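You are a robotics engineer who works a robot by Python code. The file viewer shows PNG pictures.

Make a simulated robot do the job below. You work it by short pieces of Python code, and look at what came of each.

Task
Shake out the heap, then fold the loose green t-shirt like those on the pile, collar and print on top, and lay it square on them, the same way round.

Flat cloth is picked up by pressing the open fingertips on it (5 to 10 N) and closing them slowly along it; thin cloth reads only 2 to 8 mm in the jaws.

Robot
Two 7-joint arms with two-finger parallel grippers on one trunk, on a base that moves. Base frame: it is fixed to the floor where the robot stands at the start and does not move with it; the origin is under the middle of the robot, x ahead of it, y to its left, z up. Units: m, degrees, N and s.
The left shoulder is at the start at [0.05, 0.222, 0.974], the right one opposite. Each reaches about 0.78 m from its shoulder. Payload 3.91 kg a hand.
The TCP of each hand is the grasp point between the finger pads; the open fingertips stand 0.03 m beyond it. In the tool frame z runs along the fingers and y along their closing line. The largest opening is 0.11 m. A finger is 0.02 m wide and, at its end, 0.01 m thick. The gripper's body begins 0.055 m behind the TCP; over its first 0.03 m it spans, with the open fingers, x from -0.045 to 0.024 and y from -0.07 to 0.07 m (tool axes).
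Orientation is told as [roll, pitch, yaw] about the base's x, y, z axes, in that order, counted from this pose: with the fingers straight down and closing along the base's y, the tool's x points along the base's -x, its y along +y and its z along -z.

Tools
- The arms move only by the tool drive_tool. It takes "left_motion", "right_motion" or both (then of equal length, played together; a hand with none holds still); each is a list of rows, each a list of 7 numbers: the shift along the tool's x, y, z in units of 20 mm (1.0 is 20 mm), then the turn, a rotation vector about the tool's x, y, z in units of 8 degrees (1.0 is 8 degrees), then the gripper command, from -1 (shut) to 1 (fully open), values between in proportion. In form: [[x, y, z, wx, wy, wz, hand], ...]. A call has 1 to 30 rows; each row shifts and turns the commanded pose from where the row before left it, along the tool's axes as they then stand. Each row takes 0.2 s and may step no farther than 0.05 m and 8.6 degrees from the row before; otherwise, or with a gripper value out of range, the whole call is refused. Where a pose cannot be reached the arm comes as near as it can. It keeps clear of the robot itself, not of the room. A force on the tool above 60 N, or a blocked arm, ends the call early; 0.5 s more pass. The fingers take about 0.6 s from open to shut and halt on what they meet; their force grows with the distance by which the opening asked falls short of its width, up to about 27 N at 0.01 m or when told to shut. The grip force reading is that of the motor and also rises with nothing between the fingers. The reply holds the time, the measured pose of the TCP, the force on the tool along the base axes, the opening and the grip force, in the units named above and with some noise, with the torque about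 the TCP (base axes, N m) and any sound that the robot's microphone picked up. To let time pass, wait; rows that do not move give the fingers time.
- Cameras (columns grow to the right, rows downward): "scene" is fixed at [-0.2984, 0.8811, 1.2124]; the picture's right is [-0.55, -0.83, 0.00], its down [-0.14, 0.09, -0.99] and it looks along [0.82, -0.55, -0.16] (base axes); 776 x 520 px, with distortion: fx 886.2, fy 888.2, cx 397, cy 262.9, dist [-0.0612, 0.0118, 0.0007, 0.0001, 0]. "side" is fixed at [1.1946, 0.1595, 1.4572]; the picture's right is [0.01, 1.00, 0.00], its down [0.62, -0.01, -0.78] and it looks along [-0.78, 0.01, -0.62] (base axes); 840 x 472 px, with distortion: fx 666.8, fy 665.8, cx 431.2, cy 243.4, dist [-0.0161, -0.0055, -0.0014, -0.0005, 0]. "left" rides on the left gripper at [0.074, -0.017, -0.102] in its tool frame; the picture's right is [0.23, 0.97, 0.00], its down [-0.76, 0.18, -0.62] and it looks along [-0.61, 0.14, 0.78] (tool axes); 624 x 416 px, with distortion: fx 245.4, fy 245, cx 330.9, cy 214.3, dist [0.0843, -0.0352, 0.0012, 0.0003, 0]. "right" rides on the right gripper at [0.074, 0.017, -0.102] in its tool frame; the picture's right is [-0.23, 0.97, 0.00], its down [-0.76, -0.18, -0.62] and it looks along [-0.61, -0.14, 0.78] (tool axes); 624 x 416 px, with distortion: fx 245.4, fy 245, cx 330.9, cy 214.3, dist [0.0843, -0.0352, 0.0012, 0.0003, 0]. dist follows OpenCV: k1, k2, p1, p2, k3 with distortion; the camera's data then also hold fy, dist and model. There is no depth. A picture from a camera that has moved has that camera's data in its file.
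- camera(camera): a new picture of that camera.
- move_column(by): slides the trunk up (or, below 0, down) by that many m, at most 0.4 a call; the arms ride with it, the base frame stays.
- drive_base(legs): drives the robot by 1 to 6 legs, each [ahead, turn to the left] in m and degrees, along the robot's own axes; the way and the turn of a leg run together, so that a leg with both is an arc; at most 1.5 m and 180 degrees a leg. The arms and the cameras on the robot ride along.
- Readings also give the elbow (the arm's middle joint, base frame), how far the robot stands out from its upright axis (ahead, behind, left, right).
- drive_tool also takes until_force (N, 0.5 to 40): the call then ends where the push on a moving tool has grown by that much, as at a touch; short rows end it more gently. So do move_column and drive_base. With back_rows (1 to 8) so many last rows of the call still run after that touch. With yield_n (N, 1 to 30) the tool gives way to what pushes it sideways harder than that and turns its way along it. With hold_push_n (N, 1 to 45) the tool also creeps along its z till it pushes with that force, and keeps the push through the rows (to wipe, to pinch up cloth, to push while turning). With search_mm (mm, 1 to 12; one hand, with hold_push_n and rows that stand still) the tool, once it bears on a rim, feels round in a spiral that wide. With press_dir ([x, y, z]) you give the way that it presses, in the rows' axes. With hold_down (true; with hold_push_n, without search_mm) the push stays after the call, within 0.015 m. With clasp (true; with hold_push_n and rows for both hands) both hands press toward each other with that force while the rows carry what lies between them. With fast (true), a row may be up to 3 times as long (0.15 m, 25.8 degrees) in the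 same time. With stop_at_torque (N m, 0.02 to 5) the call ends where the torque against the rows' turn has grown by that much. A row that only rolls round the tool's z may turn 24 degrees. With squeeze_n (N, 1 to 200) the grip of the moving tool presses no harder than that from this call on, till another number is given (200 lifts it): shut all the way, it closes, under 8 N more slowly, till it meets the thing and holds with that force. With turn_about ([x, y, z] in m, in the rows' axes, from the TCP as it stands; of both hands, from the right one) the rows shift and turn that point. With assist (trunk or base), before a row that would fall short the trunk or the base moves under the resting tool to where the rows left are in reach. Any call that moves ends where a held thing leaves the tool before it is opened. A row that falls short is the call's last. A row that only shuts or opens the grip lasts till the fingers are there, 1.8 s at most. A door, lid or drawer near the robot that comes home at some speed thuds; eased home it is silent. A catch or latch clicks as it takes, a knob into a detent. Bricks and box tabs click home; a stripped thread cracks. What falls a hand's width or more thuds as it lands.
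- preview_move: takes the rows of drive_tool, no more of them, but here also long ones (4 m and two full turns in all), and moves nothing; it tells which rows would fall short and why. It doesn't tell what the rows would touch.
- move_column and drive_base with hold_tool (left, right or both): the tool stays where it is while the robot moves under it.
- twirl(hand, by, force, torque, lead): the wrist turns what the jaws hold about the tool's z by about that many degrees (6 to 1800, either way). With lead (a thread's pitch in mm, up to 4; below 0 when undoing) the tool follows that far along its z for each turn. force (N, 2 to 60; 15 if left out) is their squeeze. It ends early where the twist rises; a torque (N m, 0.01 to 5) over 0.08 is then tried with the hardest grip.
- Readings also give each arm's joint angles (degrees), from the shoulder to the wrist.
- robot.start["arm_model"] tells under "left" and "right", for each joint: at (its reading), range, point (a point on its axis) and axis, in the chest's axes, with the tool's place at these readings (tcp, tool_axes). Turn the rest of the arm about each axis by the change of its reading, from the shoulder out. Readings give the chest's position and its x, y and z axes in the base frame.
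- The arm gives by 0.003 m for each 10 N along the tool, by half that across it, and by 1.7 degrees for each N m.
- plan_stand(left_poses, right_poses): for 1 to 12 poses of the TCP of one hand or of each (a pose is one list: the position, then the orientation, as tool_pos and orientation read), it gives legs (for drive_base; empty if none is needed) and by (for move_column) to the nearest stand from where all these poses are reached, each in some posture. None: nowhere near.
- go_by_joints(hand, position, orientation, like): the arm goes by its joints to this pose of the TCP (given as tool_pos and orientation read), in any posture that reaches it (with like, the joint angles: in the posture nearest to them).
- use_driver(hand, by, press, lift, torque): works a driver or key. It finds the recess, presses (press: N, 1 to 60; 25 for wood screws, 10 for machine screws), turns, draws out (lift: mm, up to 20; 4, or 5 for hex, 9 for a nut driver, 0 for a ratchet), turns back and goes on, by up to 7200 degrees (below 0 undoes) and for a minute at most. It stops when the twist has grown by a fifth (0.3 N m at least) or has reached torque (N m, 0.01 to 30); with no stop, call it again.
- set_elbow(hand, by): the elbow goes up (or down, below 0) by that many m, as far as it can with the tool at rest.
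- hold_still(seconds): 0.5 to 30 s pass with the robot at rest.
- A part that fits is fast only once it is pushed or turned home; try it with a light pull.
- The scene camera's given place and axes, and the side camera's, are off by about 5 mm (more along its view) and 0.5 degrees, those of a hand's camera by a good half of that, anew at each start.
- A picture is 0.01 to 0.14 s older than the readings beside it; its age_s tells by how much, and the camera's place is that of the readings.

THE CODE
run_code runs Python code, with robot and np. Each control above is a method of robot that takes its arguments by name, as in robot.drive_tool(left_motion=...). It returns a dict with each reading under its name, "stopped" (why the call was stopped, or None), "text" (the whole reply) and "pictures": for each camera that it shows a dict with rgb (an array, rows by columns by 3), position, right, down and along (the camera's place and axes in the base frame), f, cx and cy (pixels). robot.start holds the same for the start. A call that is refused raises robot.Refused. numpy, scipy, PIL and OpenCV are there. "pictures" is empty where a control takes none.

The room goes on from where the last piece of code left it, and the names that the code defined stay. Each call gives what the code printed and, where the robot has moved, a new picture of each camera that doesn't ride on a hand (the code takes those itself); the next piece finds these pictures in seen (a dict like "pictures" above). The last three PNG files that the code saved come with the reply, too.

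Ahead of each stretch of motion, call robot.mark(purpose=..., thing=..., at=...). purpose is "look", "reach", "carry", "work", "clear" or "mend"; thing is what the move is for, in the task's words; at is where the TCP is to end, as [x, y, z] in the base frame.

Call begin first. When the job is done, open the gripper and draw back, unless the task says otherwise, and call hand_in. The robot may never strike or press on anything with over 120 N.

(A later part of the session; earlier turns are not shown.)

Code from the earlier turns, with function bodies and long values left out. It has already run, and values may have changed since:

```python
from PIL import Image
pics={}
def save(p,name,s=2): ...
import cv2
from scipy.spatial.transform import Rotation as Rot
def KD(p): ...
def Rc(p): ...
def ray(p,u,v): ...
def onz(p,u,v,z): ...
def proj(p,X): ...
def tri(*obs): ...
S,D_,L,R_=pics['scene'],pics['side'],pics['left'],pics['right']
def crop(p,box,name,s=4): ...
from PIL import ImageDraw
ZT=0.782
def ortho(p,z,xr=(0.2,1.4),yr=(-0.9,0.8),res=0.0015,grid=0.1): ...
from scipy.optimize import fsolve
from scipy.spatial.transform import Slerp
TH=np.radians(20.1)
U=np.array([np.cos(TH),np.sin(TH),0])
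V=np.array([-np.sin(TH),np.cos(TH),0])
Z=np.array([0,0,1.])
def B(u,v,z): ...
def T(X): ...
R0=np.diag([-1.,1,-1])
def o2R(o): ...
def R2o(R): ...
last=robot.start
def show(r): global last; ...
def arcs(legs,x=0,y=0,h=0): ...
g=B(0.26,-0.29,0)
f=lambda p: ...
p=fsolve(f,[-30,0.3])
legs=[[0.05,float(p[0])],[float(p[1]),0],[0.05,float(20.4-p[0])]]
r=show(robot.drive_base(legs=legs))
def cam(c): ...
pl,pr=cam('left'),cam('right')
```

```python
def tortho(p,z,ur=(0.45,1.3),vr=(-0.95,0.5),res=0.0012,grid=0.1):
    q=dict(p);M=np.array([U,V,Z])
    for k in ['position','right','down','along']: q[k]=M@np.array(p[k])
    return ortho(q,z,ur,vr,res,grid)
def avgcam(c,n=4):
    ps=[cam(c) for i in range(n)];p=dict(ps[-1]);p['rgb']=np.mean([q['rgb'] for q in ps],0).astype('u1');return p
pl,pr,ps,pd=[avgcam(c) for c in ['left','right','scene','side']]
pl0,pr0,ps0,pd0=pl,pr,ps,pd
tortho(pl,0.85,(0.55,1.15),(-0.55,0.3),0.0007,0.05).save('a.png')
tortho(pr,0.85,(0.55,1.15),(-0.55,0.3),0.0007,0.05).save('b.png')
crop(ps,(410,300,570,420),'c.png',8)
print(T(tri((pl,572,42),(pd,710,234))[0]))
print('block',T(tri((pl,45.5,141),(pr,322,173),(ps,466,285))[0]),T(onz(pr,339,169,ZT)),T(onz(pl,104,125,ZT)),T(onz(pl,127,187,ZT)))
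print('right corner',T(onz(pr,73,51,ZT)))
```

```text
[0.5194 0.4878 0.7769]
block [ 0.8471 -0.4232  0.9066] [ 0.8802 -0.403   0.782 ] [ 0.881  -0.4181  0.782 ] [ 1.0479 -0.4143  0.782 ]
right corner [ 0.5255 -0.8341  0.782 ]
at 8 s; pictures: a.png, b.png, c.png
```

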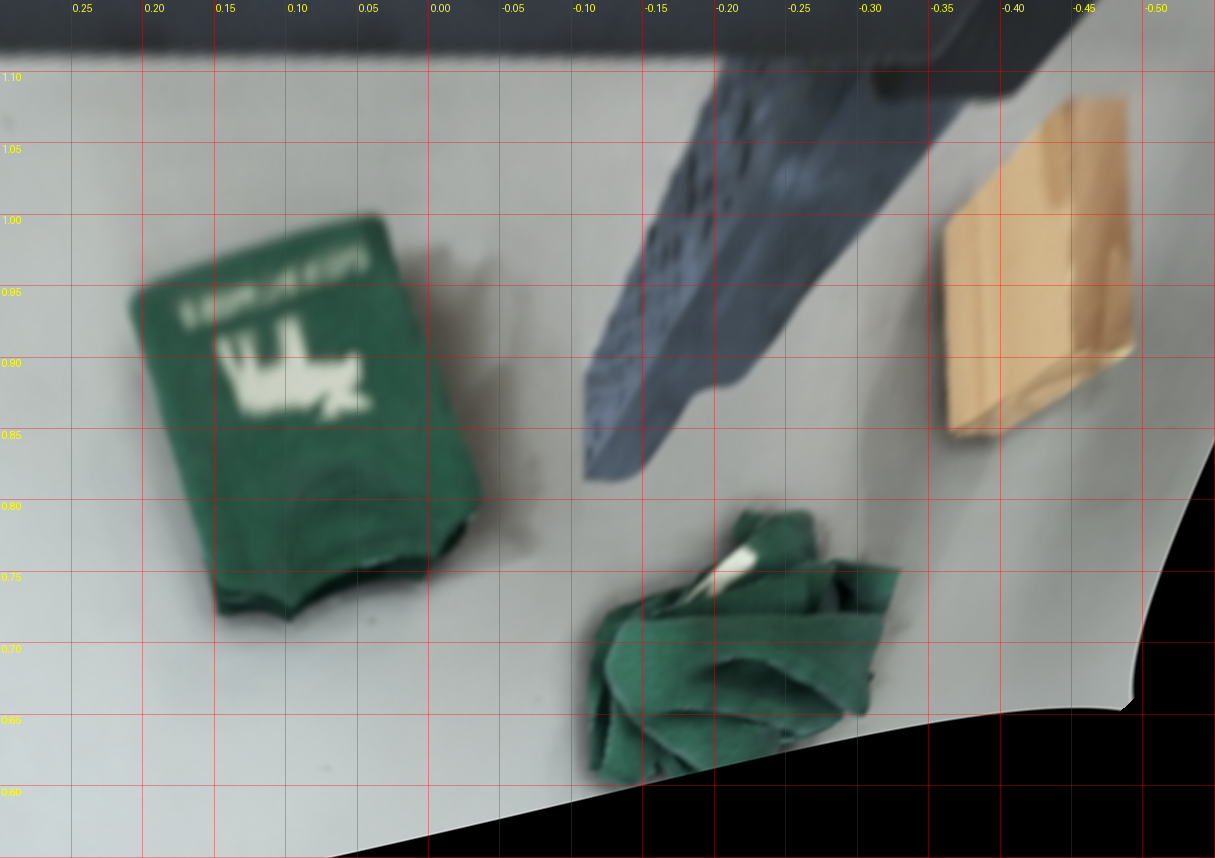

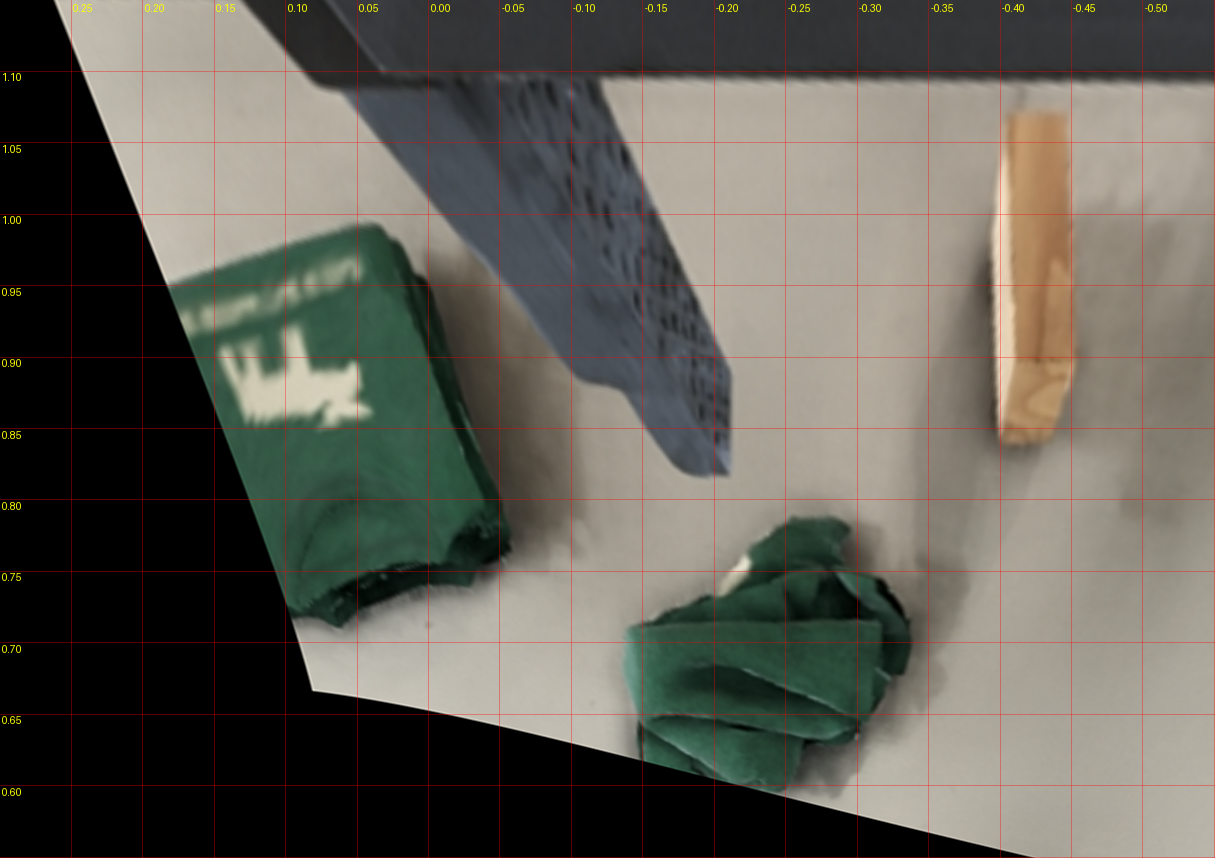

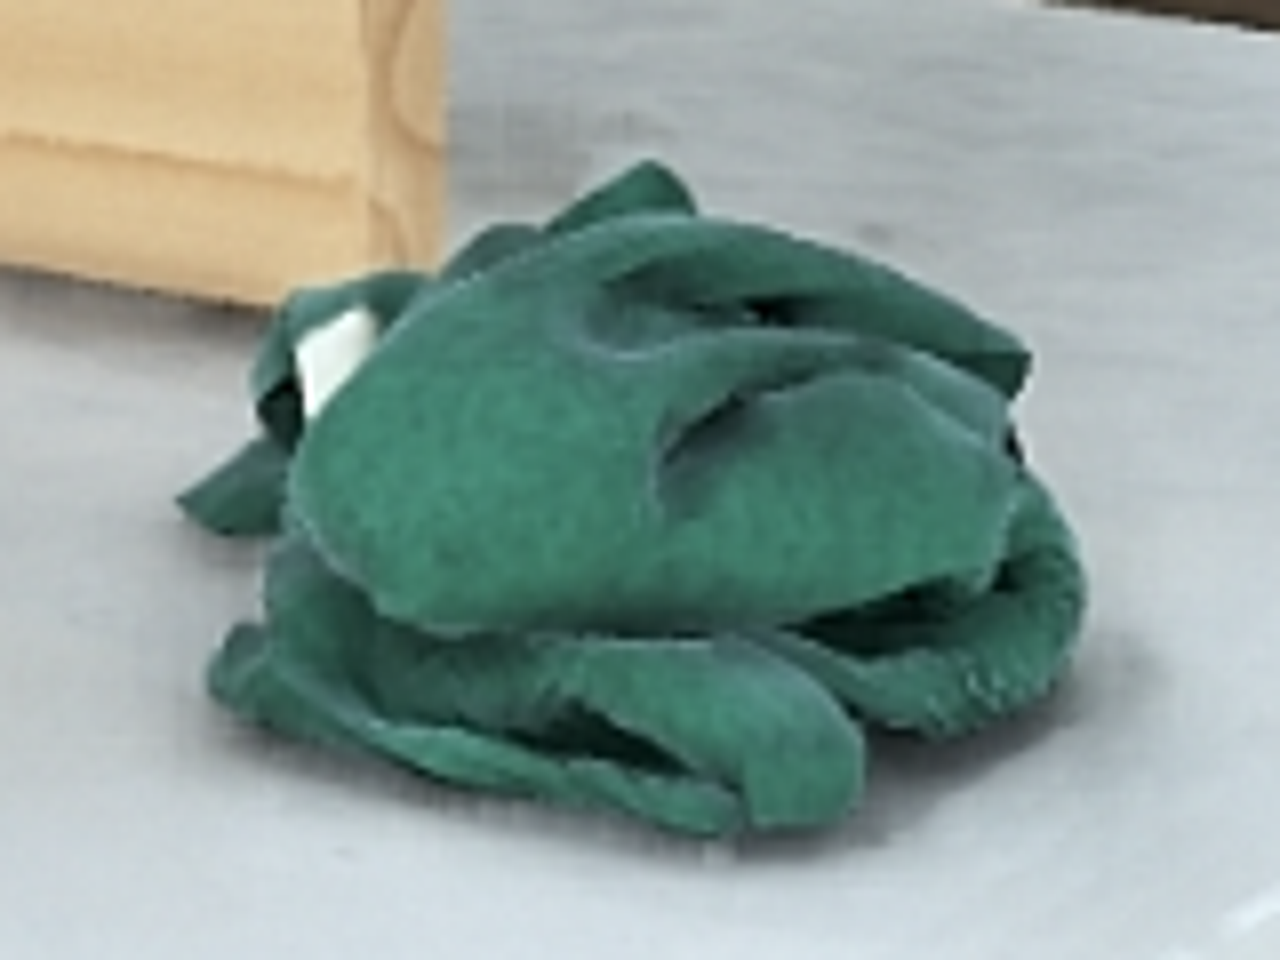

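```python
def Rt(yaw=0,pitch=0,roll=0): return o2R([roll,pitch,20.1+yaw])
def cur(h): return np.array(last[h+'_tool_pos'],float),o2R(last[h+'_orientation'])
G={'left':1.0,'right':1.0}
def gcmd(gap): return float(np.clip(gap/0.055-1,-1,1))
def rows_from(h,poses):
    p,R=cur(h);rows=[]
    for q,Q,g in poses:
        rows.append([*(R.T@(q-p)/0.02),*(np.degrees(Rot.from_matrix(R.T@Q).as_rotvec())/8),float(g)]);p,R=q,Q
    return [[float(x) for x in r] for r in rows]
def dense(h,wps,smooth=True):
    # wps: list of (uvz or None, R or None, grip or None)
    p,R=cur(h);P=[p];Q=[R];g=[G[h]]
    for w in wps:
        P.append(P[-1] if w[0] is None else B(*w[0]));Q.append(Q[-1] if w[1] is None else w[1]);g.append(g[-1] if (len(w)<3 or w[2] is None) else w[2])
    return np.array(P),Q,np.array(g)
def plan(L=None,R=None,step=0.04,ang=7.5,n=None,rnd=0.35):
    W={h:w for h,w in (('left',L),('right',R)) if w}
    Dn={h:dense(h,w) for h,w in W.items()};m=len(next(iter(W.values())))
    assert all(len(w)==m for w in W.values())
    c=[max([0.3]+[max(np.linalg.norm(P[i+1]-P[i])/step,np.degrees(Rot.from_matrix(Q[i].T@Q[i+1]).magnitude())/ang) for P,Q,g in Dn.values()]) for i in range(m)]
    s=np.r_[0,np.cumsum(c)];N=n or max(1,int(np.ceil(s[-1]-1e-6)))
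    t=np.linspace(0,s[-1],N+1)[1:];out={}
    for h,(P,Q,g) in Dn.items():
        f=lambda tt:np.stack([np.interp(tt,s,P[:,k]) for k in range(3)],-1)
        w=np.minimum(np.minimum(t,s[-1]-t),1.0)*rnd*2
        pp=np.mean([f(t+w*k) for k in (-1,-.5,0,.5,1)],0)
        qq=Slerp(s,Rot.from_matrix(np.array(Q)))(np.minimum(t,s[-1])).as_matrix();gg=np.interp(t,s,g)
        out[h]=list(zip(pp,qq,gg))
    return out
def run(pl_,preview=False,**kw):
    N=len(next(iter(pl_.values())))
    if preview:
        k=max(1,int(np.ceil(N/30)));idx=list(range(N-1,-1,-k))[::-1]
        r=robot.preview_move(**{h+'_motion':rows_from(h,[ps_[i] for i in idx]) for h,ps_ in pl_.items()});print(r['text']);return r
    global last
    allrows={h:rows_from(h,ps_) for h,ps_ in pl_.items()}
    for i in range(0,N,30):
        r=robot.drive_tool(**{h+'_motion':rw[i:i+30] for h,rw in allrows.items()},**kw);last=r
        for h,rw in allrows.items(): G[h]=rw[i:i+30][-1][6]
        if r['stopped']: break
    show(r)
    tx=r['text'].split('time:')[0].strip()
    if tx: print(tx)
    for k in r:
        if k not in robot.start: print('  ',k,r[k])
    return r
def go(L=None,R=None,step=0.04,ang=7.5,n=None,preview=False,**kw): return run(plan(L,R,step,ang,n),preview,**kw)
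def mark(p,t,uvz): robot.mark(purpose=p,thing=t,at=[float(x) for x in B(*uvz)])
go(R=[((0.66,-0.32,1.0),Rt(0),None)],preview=True)
mark('reach','heap (loose green t-shirt)',(0.66,-0.32,1.0))
go(R=[((0.66,-0.32,1.0),Rt(0),None)])
pr=avgcam('right');crop(pr,(150,0,550,260),'r.png',3.5)
tortho(pr,0.86,(0.55,0.85),(-0.45,-0.05),0.0003,0.05).save('b.png')
```

```text
every row is in reach
t 10.3 stopped None base [0.3429, -0.183, 19.9] chest z 1.1137
  left uvz [0.6457 0.0499 1.2537] ori [0.0, 0.0, 19.7] F [-1.3, -0.4, 0.3] gap 0.11 gf 0.1 q [-15.1, 138.5, 37.0, 76.5, 134.7, -109.9, 17.6]
  right uvz [ 0.6602 -0.3191  0.9992] ori [-0.1, 0.0, 20.0] F [0.2, 0.8, 1.2] gap 0.11 gf 0.1 q [135.2, 7.9, -129.6, 99.3, -43.8, 61.3, -118.1]
   right joints allow a turn about the tool's z of [310.0, -70.0]
at 10 s; pictures: scene, side, r.png, b.png
```

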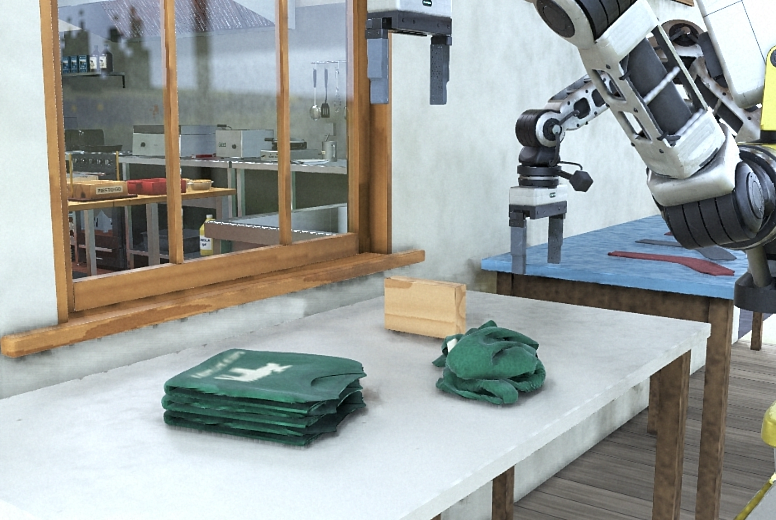

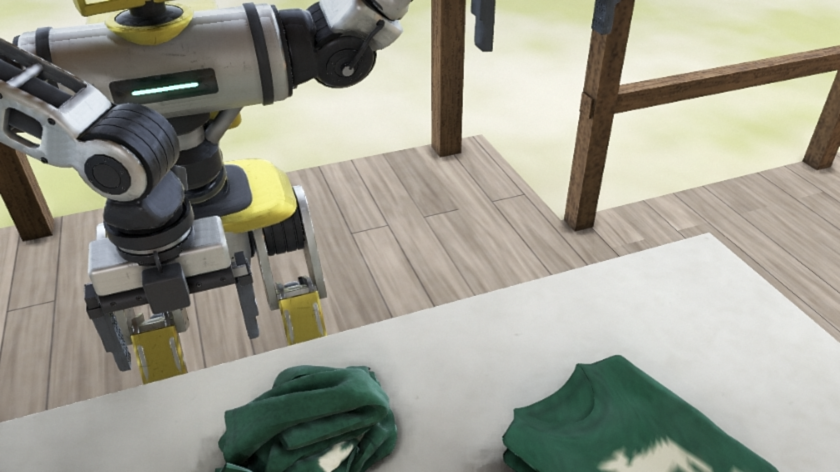

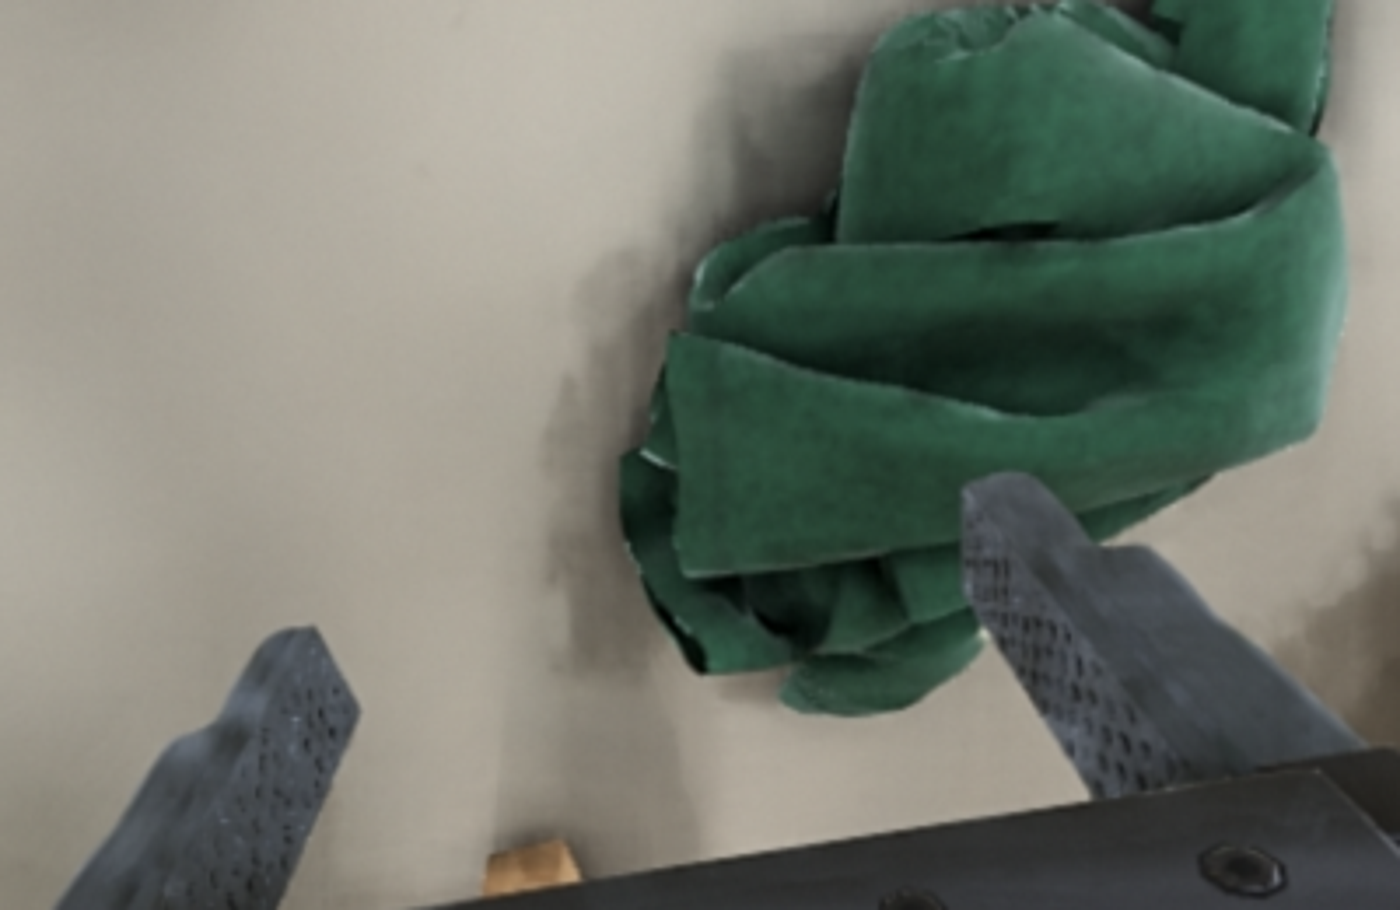

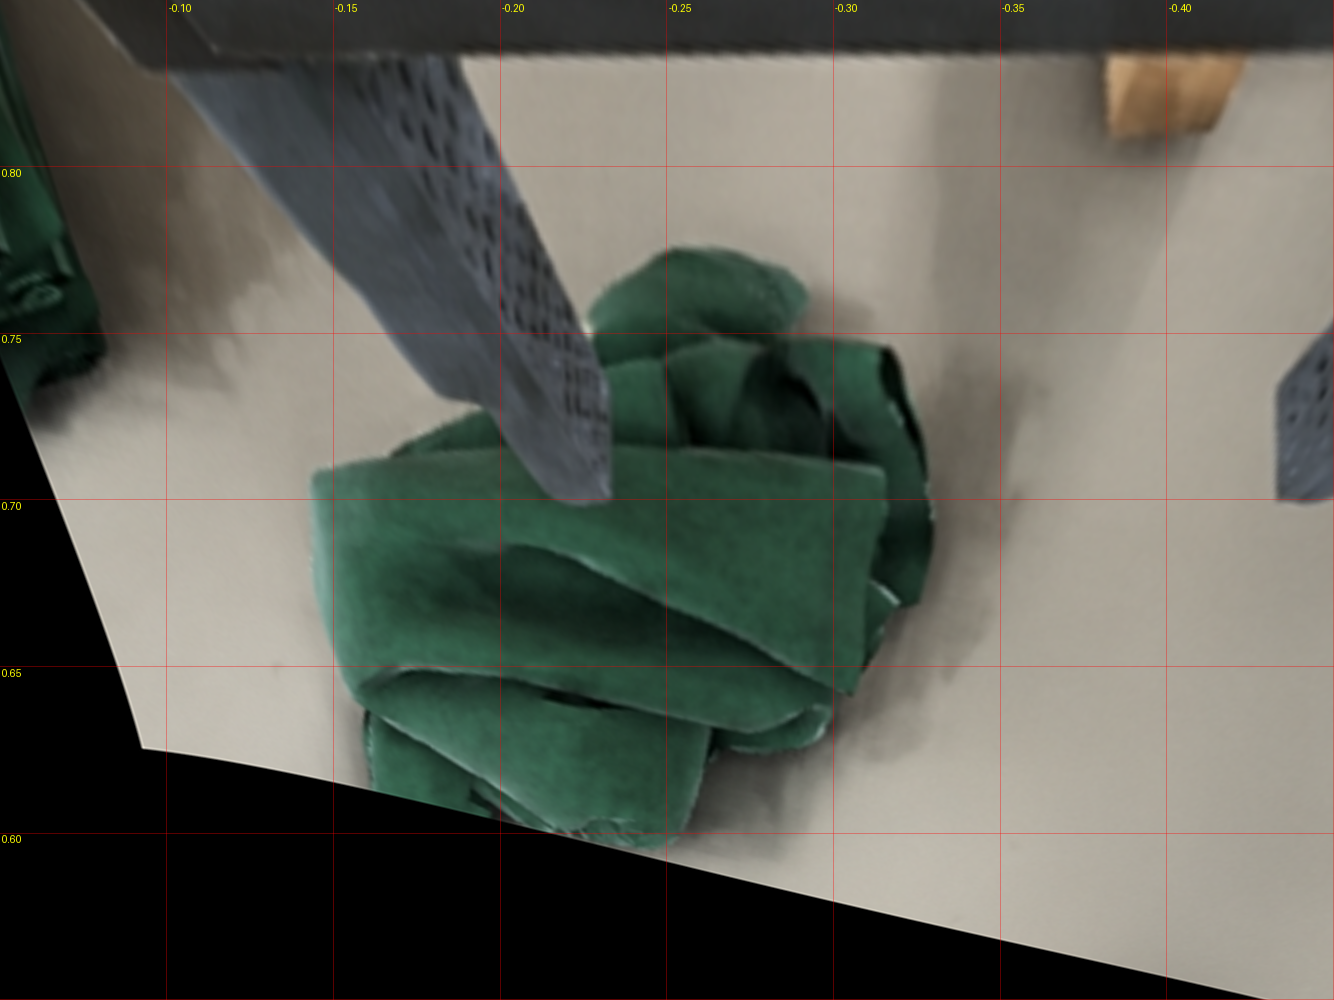

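```python
def rp(u,v): return (pr,u/3.5+150-0.36,v/3.5-0.36)
for nm,o in [('corner',[rp(678,333),(pd0,225.2,411),(ps0,538.3,344)]),
             ('corner h',[rp(678,333),(pl0,109.5,11.5),(pr0,371,50)]),
             ('far hem',[rp(685,575),(pl0,110,61),(pr0,367,98)]),
             ('ridge2',[rp(780,248),(pr0,381,38),(ps0,535.5,350)]),
             ('open end',[rp(703,673),(pl0,109.5,78),(pr0,370,116),(ps0,491,320)])]:
    X,e=tri(*o);print(nm,T(X),e)
crop(pd0,(200,350,400,472),'a.png',7);crop(pl0,(90,0,250,125),'b.png',8)
```

```text
corner [ 0.6512 -0.3073  0.8486] [0.0071, 0.0069, 0.0056]
corner h [ 0.6458 -0.3008  0.8495] [0.003, 0.0037, 0.0036]
far hem [ 0.7156 -0.3154  0.8528] [0.0027, 0.0055, 0.0028]
ridge2 [ 0.6341 -0.277   0.8523] [0.0031, 0.0051, 0.0061]
open end [ 0.7399 -0.3136  0.8757] [0.0042, 0.0038, 0.0027, 0.0049]
at 10 s; pictures: a.png, b.png
```

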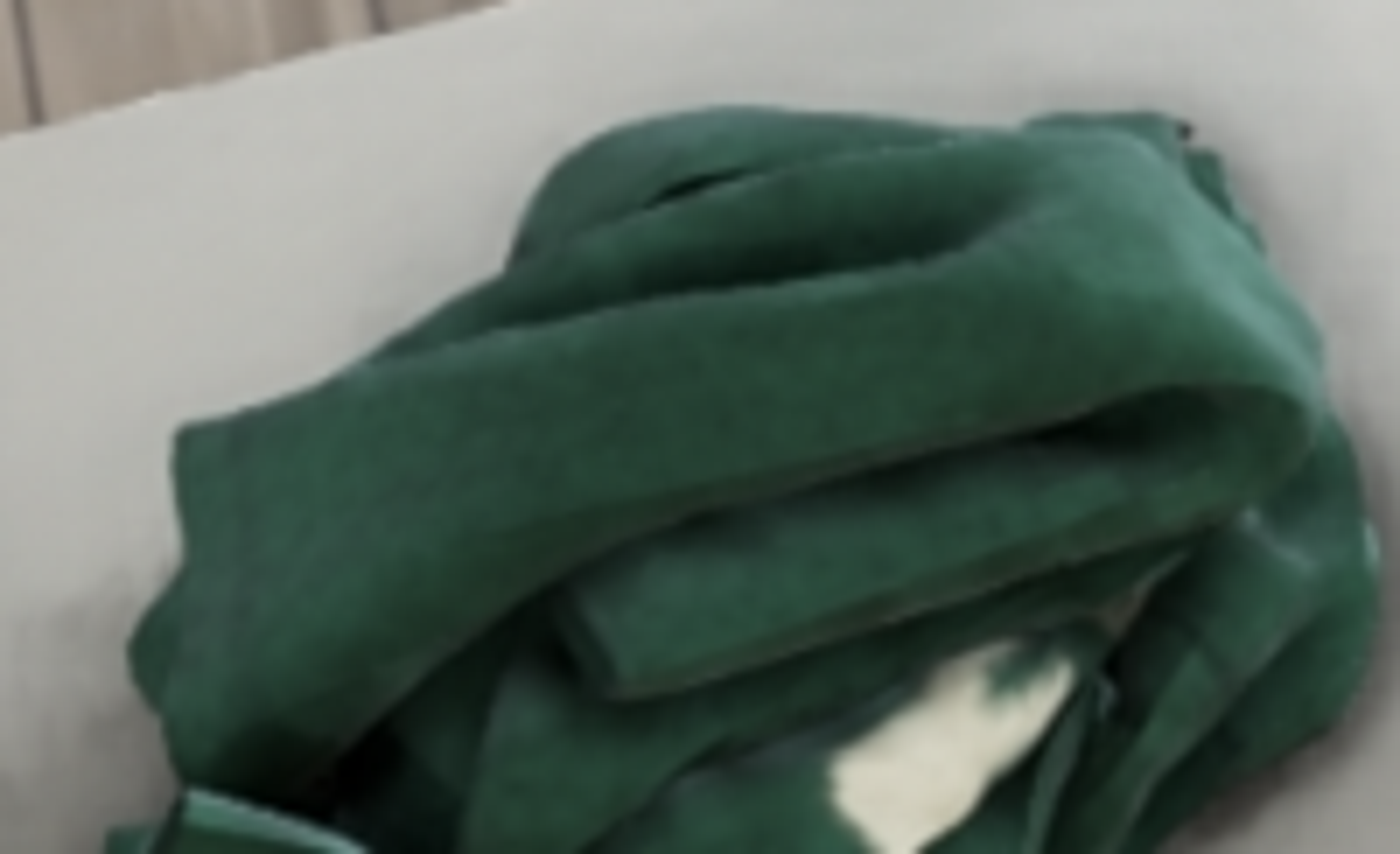

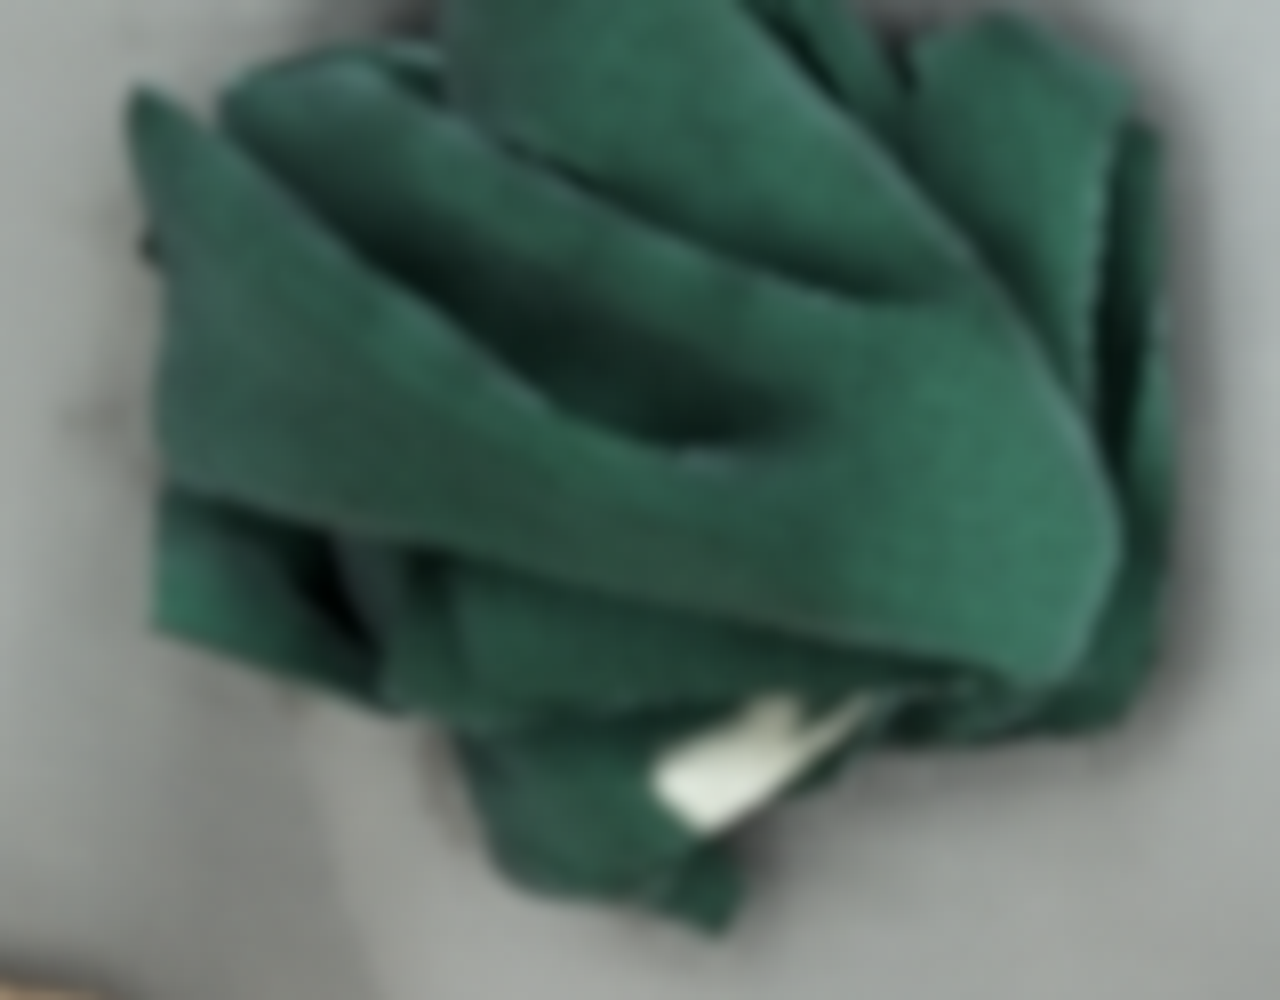

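```python
def tip(uvz,R,back=0): return tuple(np.array(uvz)-T(R[:,2])*(0.03+back))
def tipnow(h):
    p,R=cur(h);return T(p+0.03*R[:,2])
Rg=Rt(-20,0,45);tg=(0.660,-0.286,0.845)
w=[(tip(tg,Rg,0.05),Rg,gcmd(0.04))]
go(R=w+[(tip(tg,Rg),Rg,None)],preview=True)
mark('reach','hem corner of the loose green t-shirt',tip(tg,Rg))
go(R=w)
pr=avgcam('right');im=Image.fromarray(pr['rgb']).crop((150,0,550,260)).resize((1400,910),Image.BICUBIC);d=ImageDraw.Draw(im)
for X in [tg,(0.646,-0.303,0.849)]:
    u,v=proj(pr,B(*X))[0];u=(u-150+.5)*3.5;v=(v+.5)*3.5;d.ellipse([u-5,v-5,u+5,v+5],outline='red')
im.save('r.png')
```

```text
every row is in reach
t 12.2 stopped None base [0.3429, -0.183, 19.9] chest z 1.1127
  left uvz [0.6457 0.0503 1.2538] ori [0.0, 0.0, 19.7] F [-1.0, -0.4, 1.0] gap 0.11 gf 0.1 q [-15.1, 138.6, 37.0, 76.3, 134.8, -110.1, 17.5]
  right uvz [ 0.6411 -0.339   0.9023] ori [45.0, 0.3, 0.1] F [0.8, 6.1, 2.3] gap 0.0401 gf 0.0 q [111.2, 42.2, -131.3, 126.0, -113.5, 15.7, -63.6]
   right joints allow a turn about the tool's z of [260.0, -160.0]
at 12 s; pictures: scene, side, r.png
```

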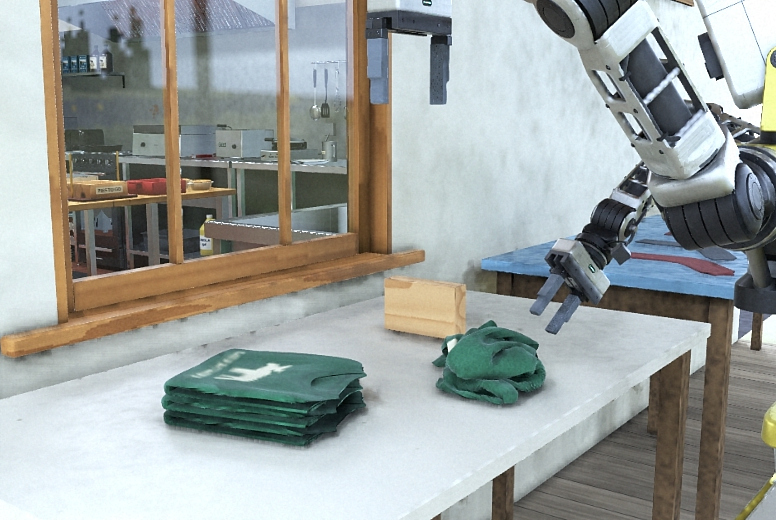

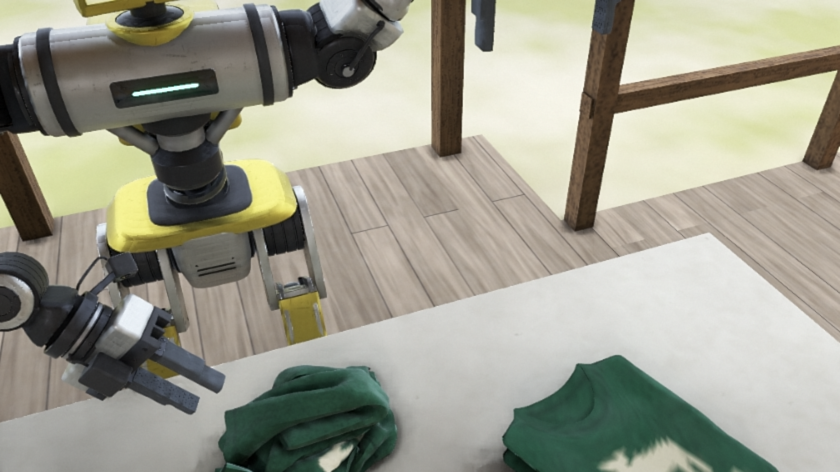

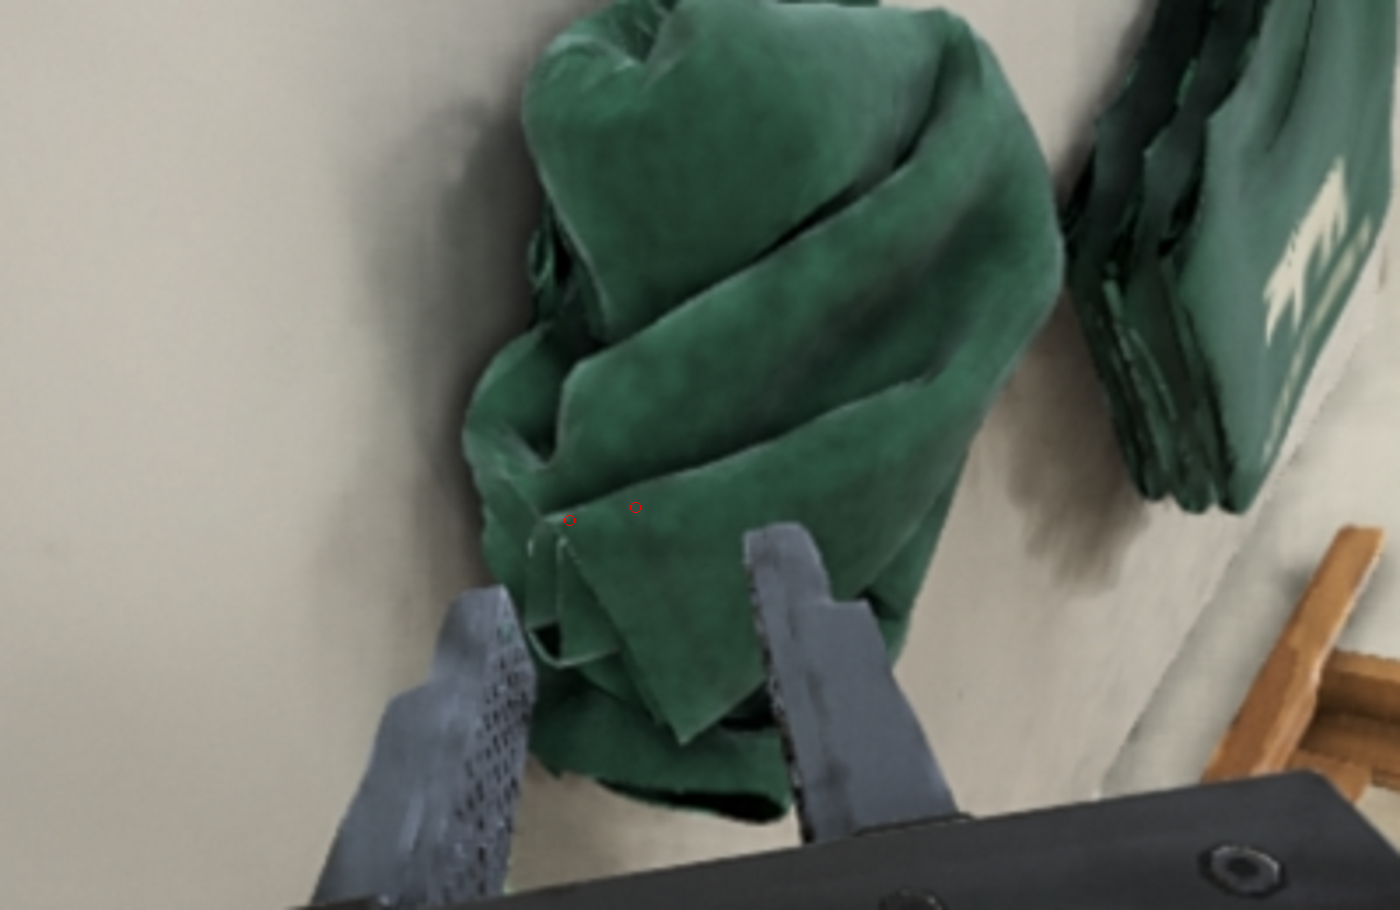

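```python
tg=(0.660,-0.287,0.845)
mark('reach','hem corner of the loose green t-shirt',tip(tg,Rg))
go(R=[(tip(tg,Rg),Rg,None)],n=3)
def grip(**k):
    global last
    r=robot.drive_tool(**{h+'_motion':[[0,0,0,0,0,0,float(g)]] for h,g in k.items()})
    for h,g in k.items(): G[h]=g
    return show(r)
grip(right=-1)
mark('work','shake out the heap',tip((0.65,-0.29,0.98),Rg))
go(R=[(tip((0.65,-0.29,0.98),Rg),Rg,None)],step=0.035)
pr=avgcam('right');save(pr,'r.png');pl=avgcam('left');crop(pl,(0,0,320,213),'l.png',4)
```

```text
t 13.3 stopped None base [0.3429, -0.183, 19.9] chest z 1.1127
  left uvz [0.6457 0.0498 1.2539] ori [0.0, 0.0, 19.7] F [-0.7, -0.1, 1.2] gap 0.11 gf 0.0 q [-15.1, 138.6, 37.0, 76.3, 134.7, -110.1, 17.5]
  right uvz [ 0.6531 -0.3076  0.8659] ori [45.0, -0.3, 0.1] F [-0.1, 4.3, 0.2] gap 0.0401 gf 0.0 q [97.7, 37.4, -122.7, 119.6, -125.1, 20.3, -56.8]
   right joints allow a turn about the tool's z of [300.0, -160.0]
t 18.4 stopped None base [0.3429, -0.183, 19.9] chest z 1.1127
  left uvz [0.6458 0.0499 1.2538] ori [0.0, 0.0, 19.7] F [-0.7, -0.2, 1.3] gap 0.11 gf 0.0 q [-15.1, 138.6, 37.0, 76.3, 134.8, -110.1, 17.5]
  right uvz [ 0.653  -0.3073  0.8661] ori [45.0, -0.4, 0.1] F [-0.1, 4.3, 0.3] gap 0.004 gf 7.2 q [97.7, 37.4, -122.7, 119.7, -125.2, 20.4, -56.8]
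t 19.8 stopped None base [0.3429, -0.183, 19.9] chest z 1.1139
  left uvz [0.6458 0.0499 1.2537] ori [0.0, 0.0, 19.7] F [-0.2, -0.5, 1.8] gap 0.11 gf 0.0 q [-15.1, 138.4, 37.0, 76.6, 134.7, -109.9, 17.6]
  right uvz [ 0.6416 -0.3105  1.0008] ori [45.3, 0.0, 0.1] F [0.5, 7.0, 1.7] gap 0.0041 gf 8.2 q [121.7, 40.9, -120.5, 126.8, -86.1, 25.0, -75.7]
   right joints allow a turn about the tool's z of [350.0, -90.0]
at 20 s; pictures: scene, side, r.png, l.png
```

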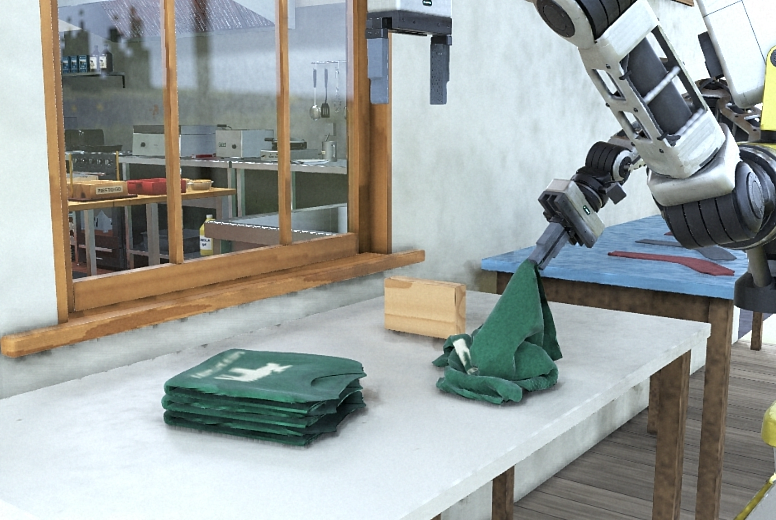

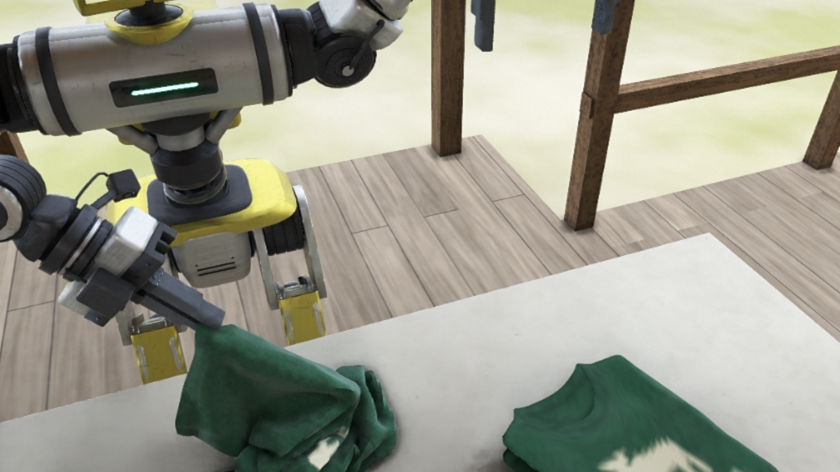

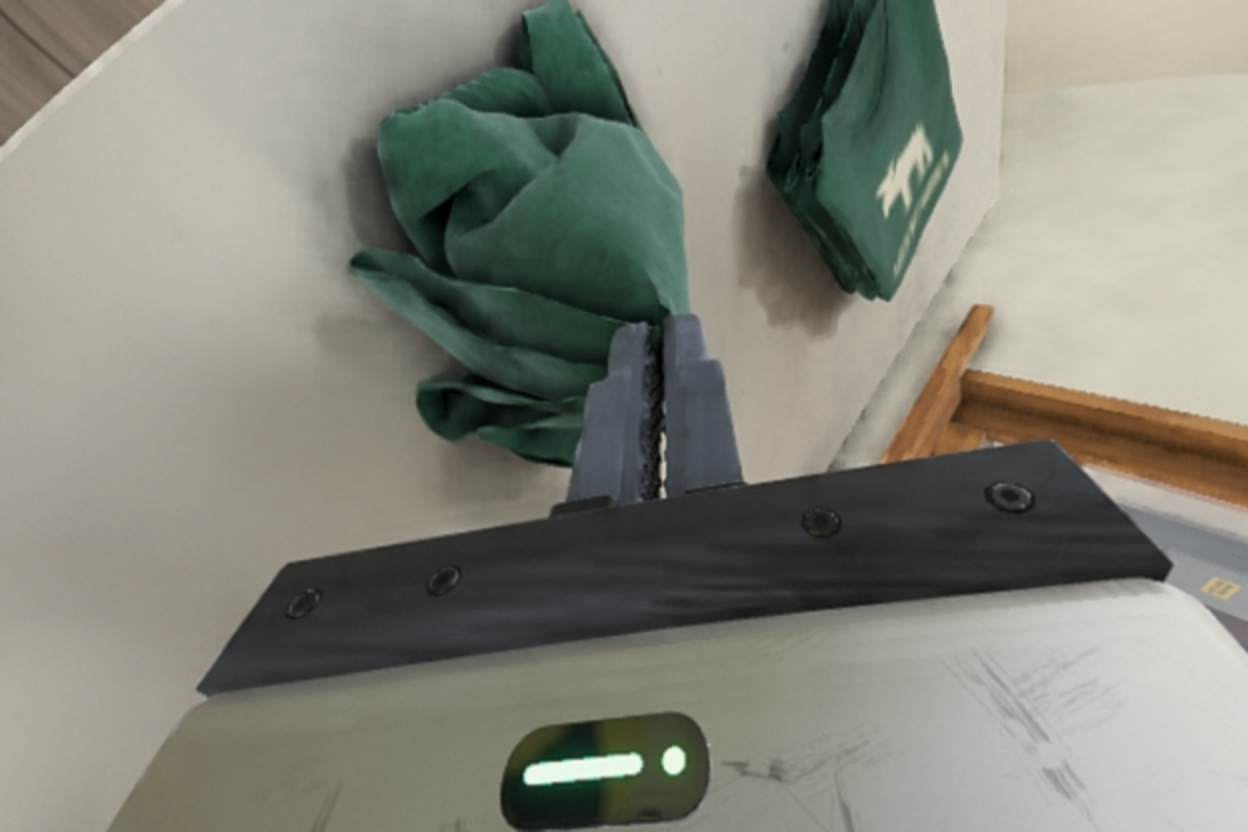

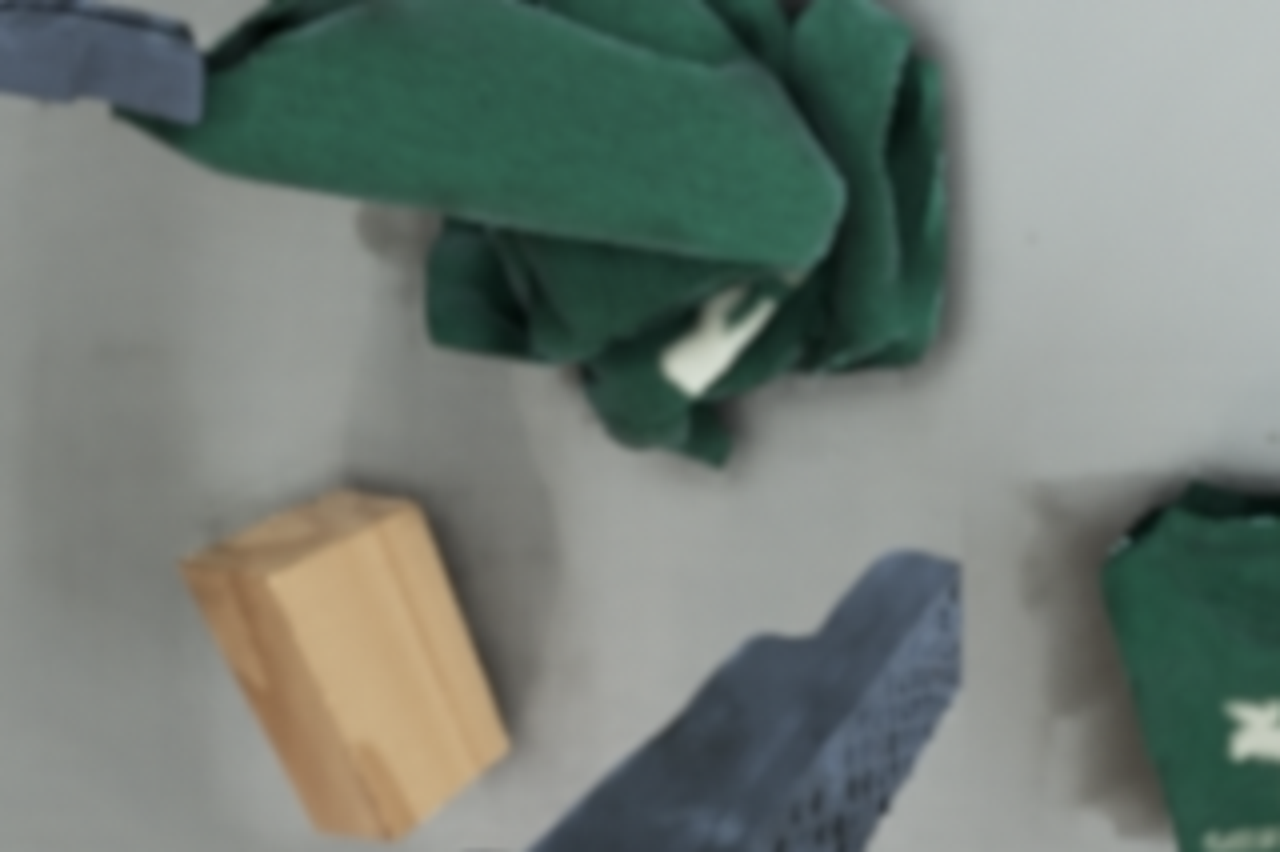

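```python
Rh=Rt(-20,0,55);t1=(0.63,-0.27,1.36)
w=[(tip(t1,Rh),Rh,None)]
r=go(R=w,preview=True)
if 'every row' in r['text']:
    mark('work','shake out the heap',tip(t1,Rh))
    go(R=w,step=0.04)
    ps,pd,pl,pr=[avgcam(c,2) for c in ['scene','side','left','right']]
    crop(ps,(400,0,660,420),'a.png',2.5);crop(pd,(60,60,460,472),'b.png',2.5);save(pl,'l.png')
```

```text
every row is in reach
t 24.5 stopped None base [0.3429, -0.183, 19.9] chest z 1.1138
  left uvz [0.6458 0.0499 1.2538] ori [0.0, 0.0, 19.7] F [-0.4, 0.4, 2.2] gap 0.11 gf 0.1 q [-15.1, 138.5, 37.0, 76.5, 134.7, -109.9, 17.6]
  right uvz [ 0.6242 -0.2927  1.3783] ori [54.7, 0.3, 0.3] F [0.4, 7.0, 0.6] gap 0.0041 gf 7.5 q [142.8, 31.3, -87.0, 83.3, -39.8, 66.8, -93.0]
   right joints allow a turn about the tool's z of [290.0, -90.0]
at 25 s; pictures: scene, side, a.png, b.png, l.png
```

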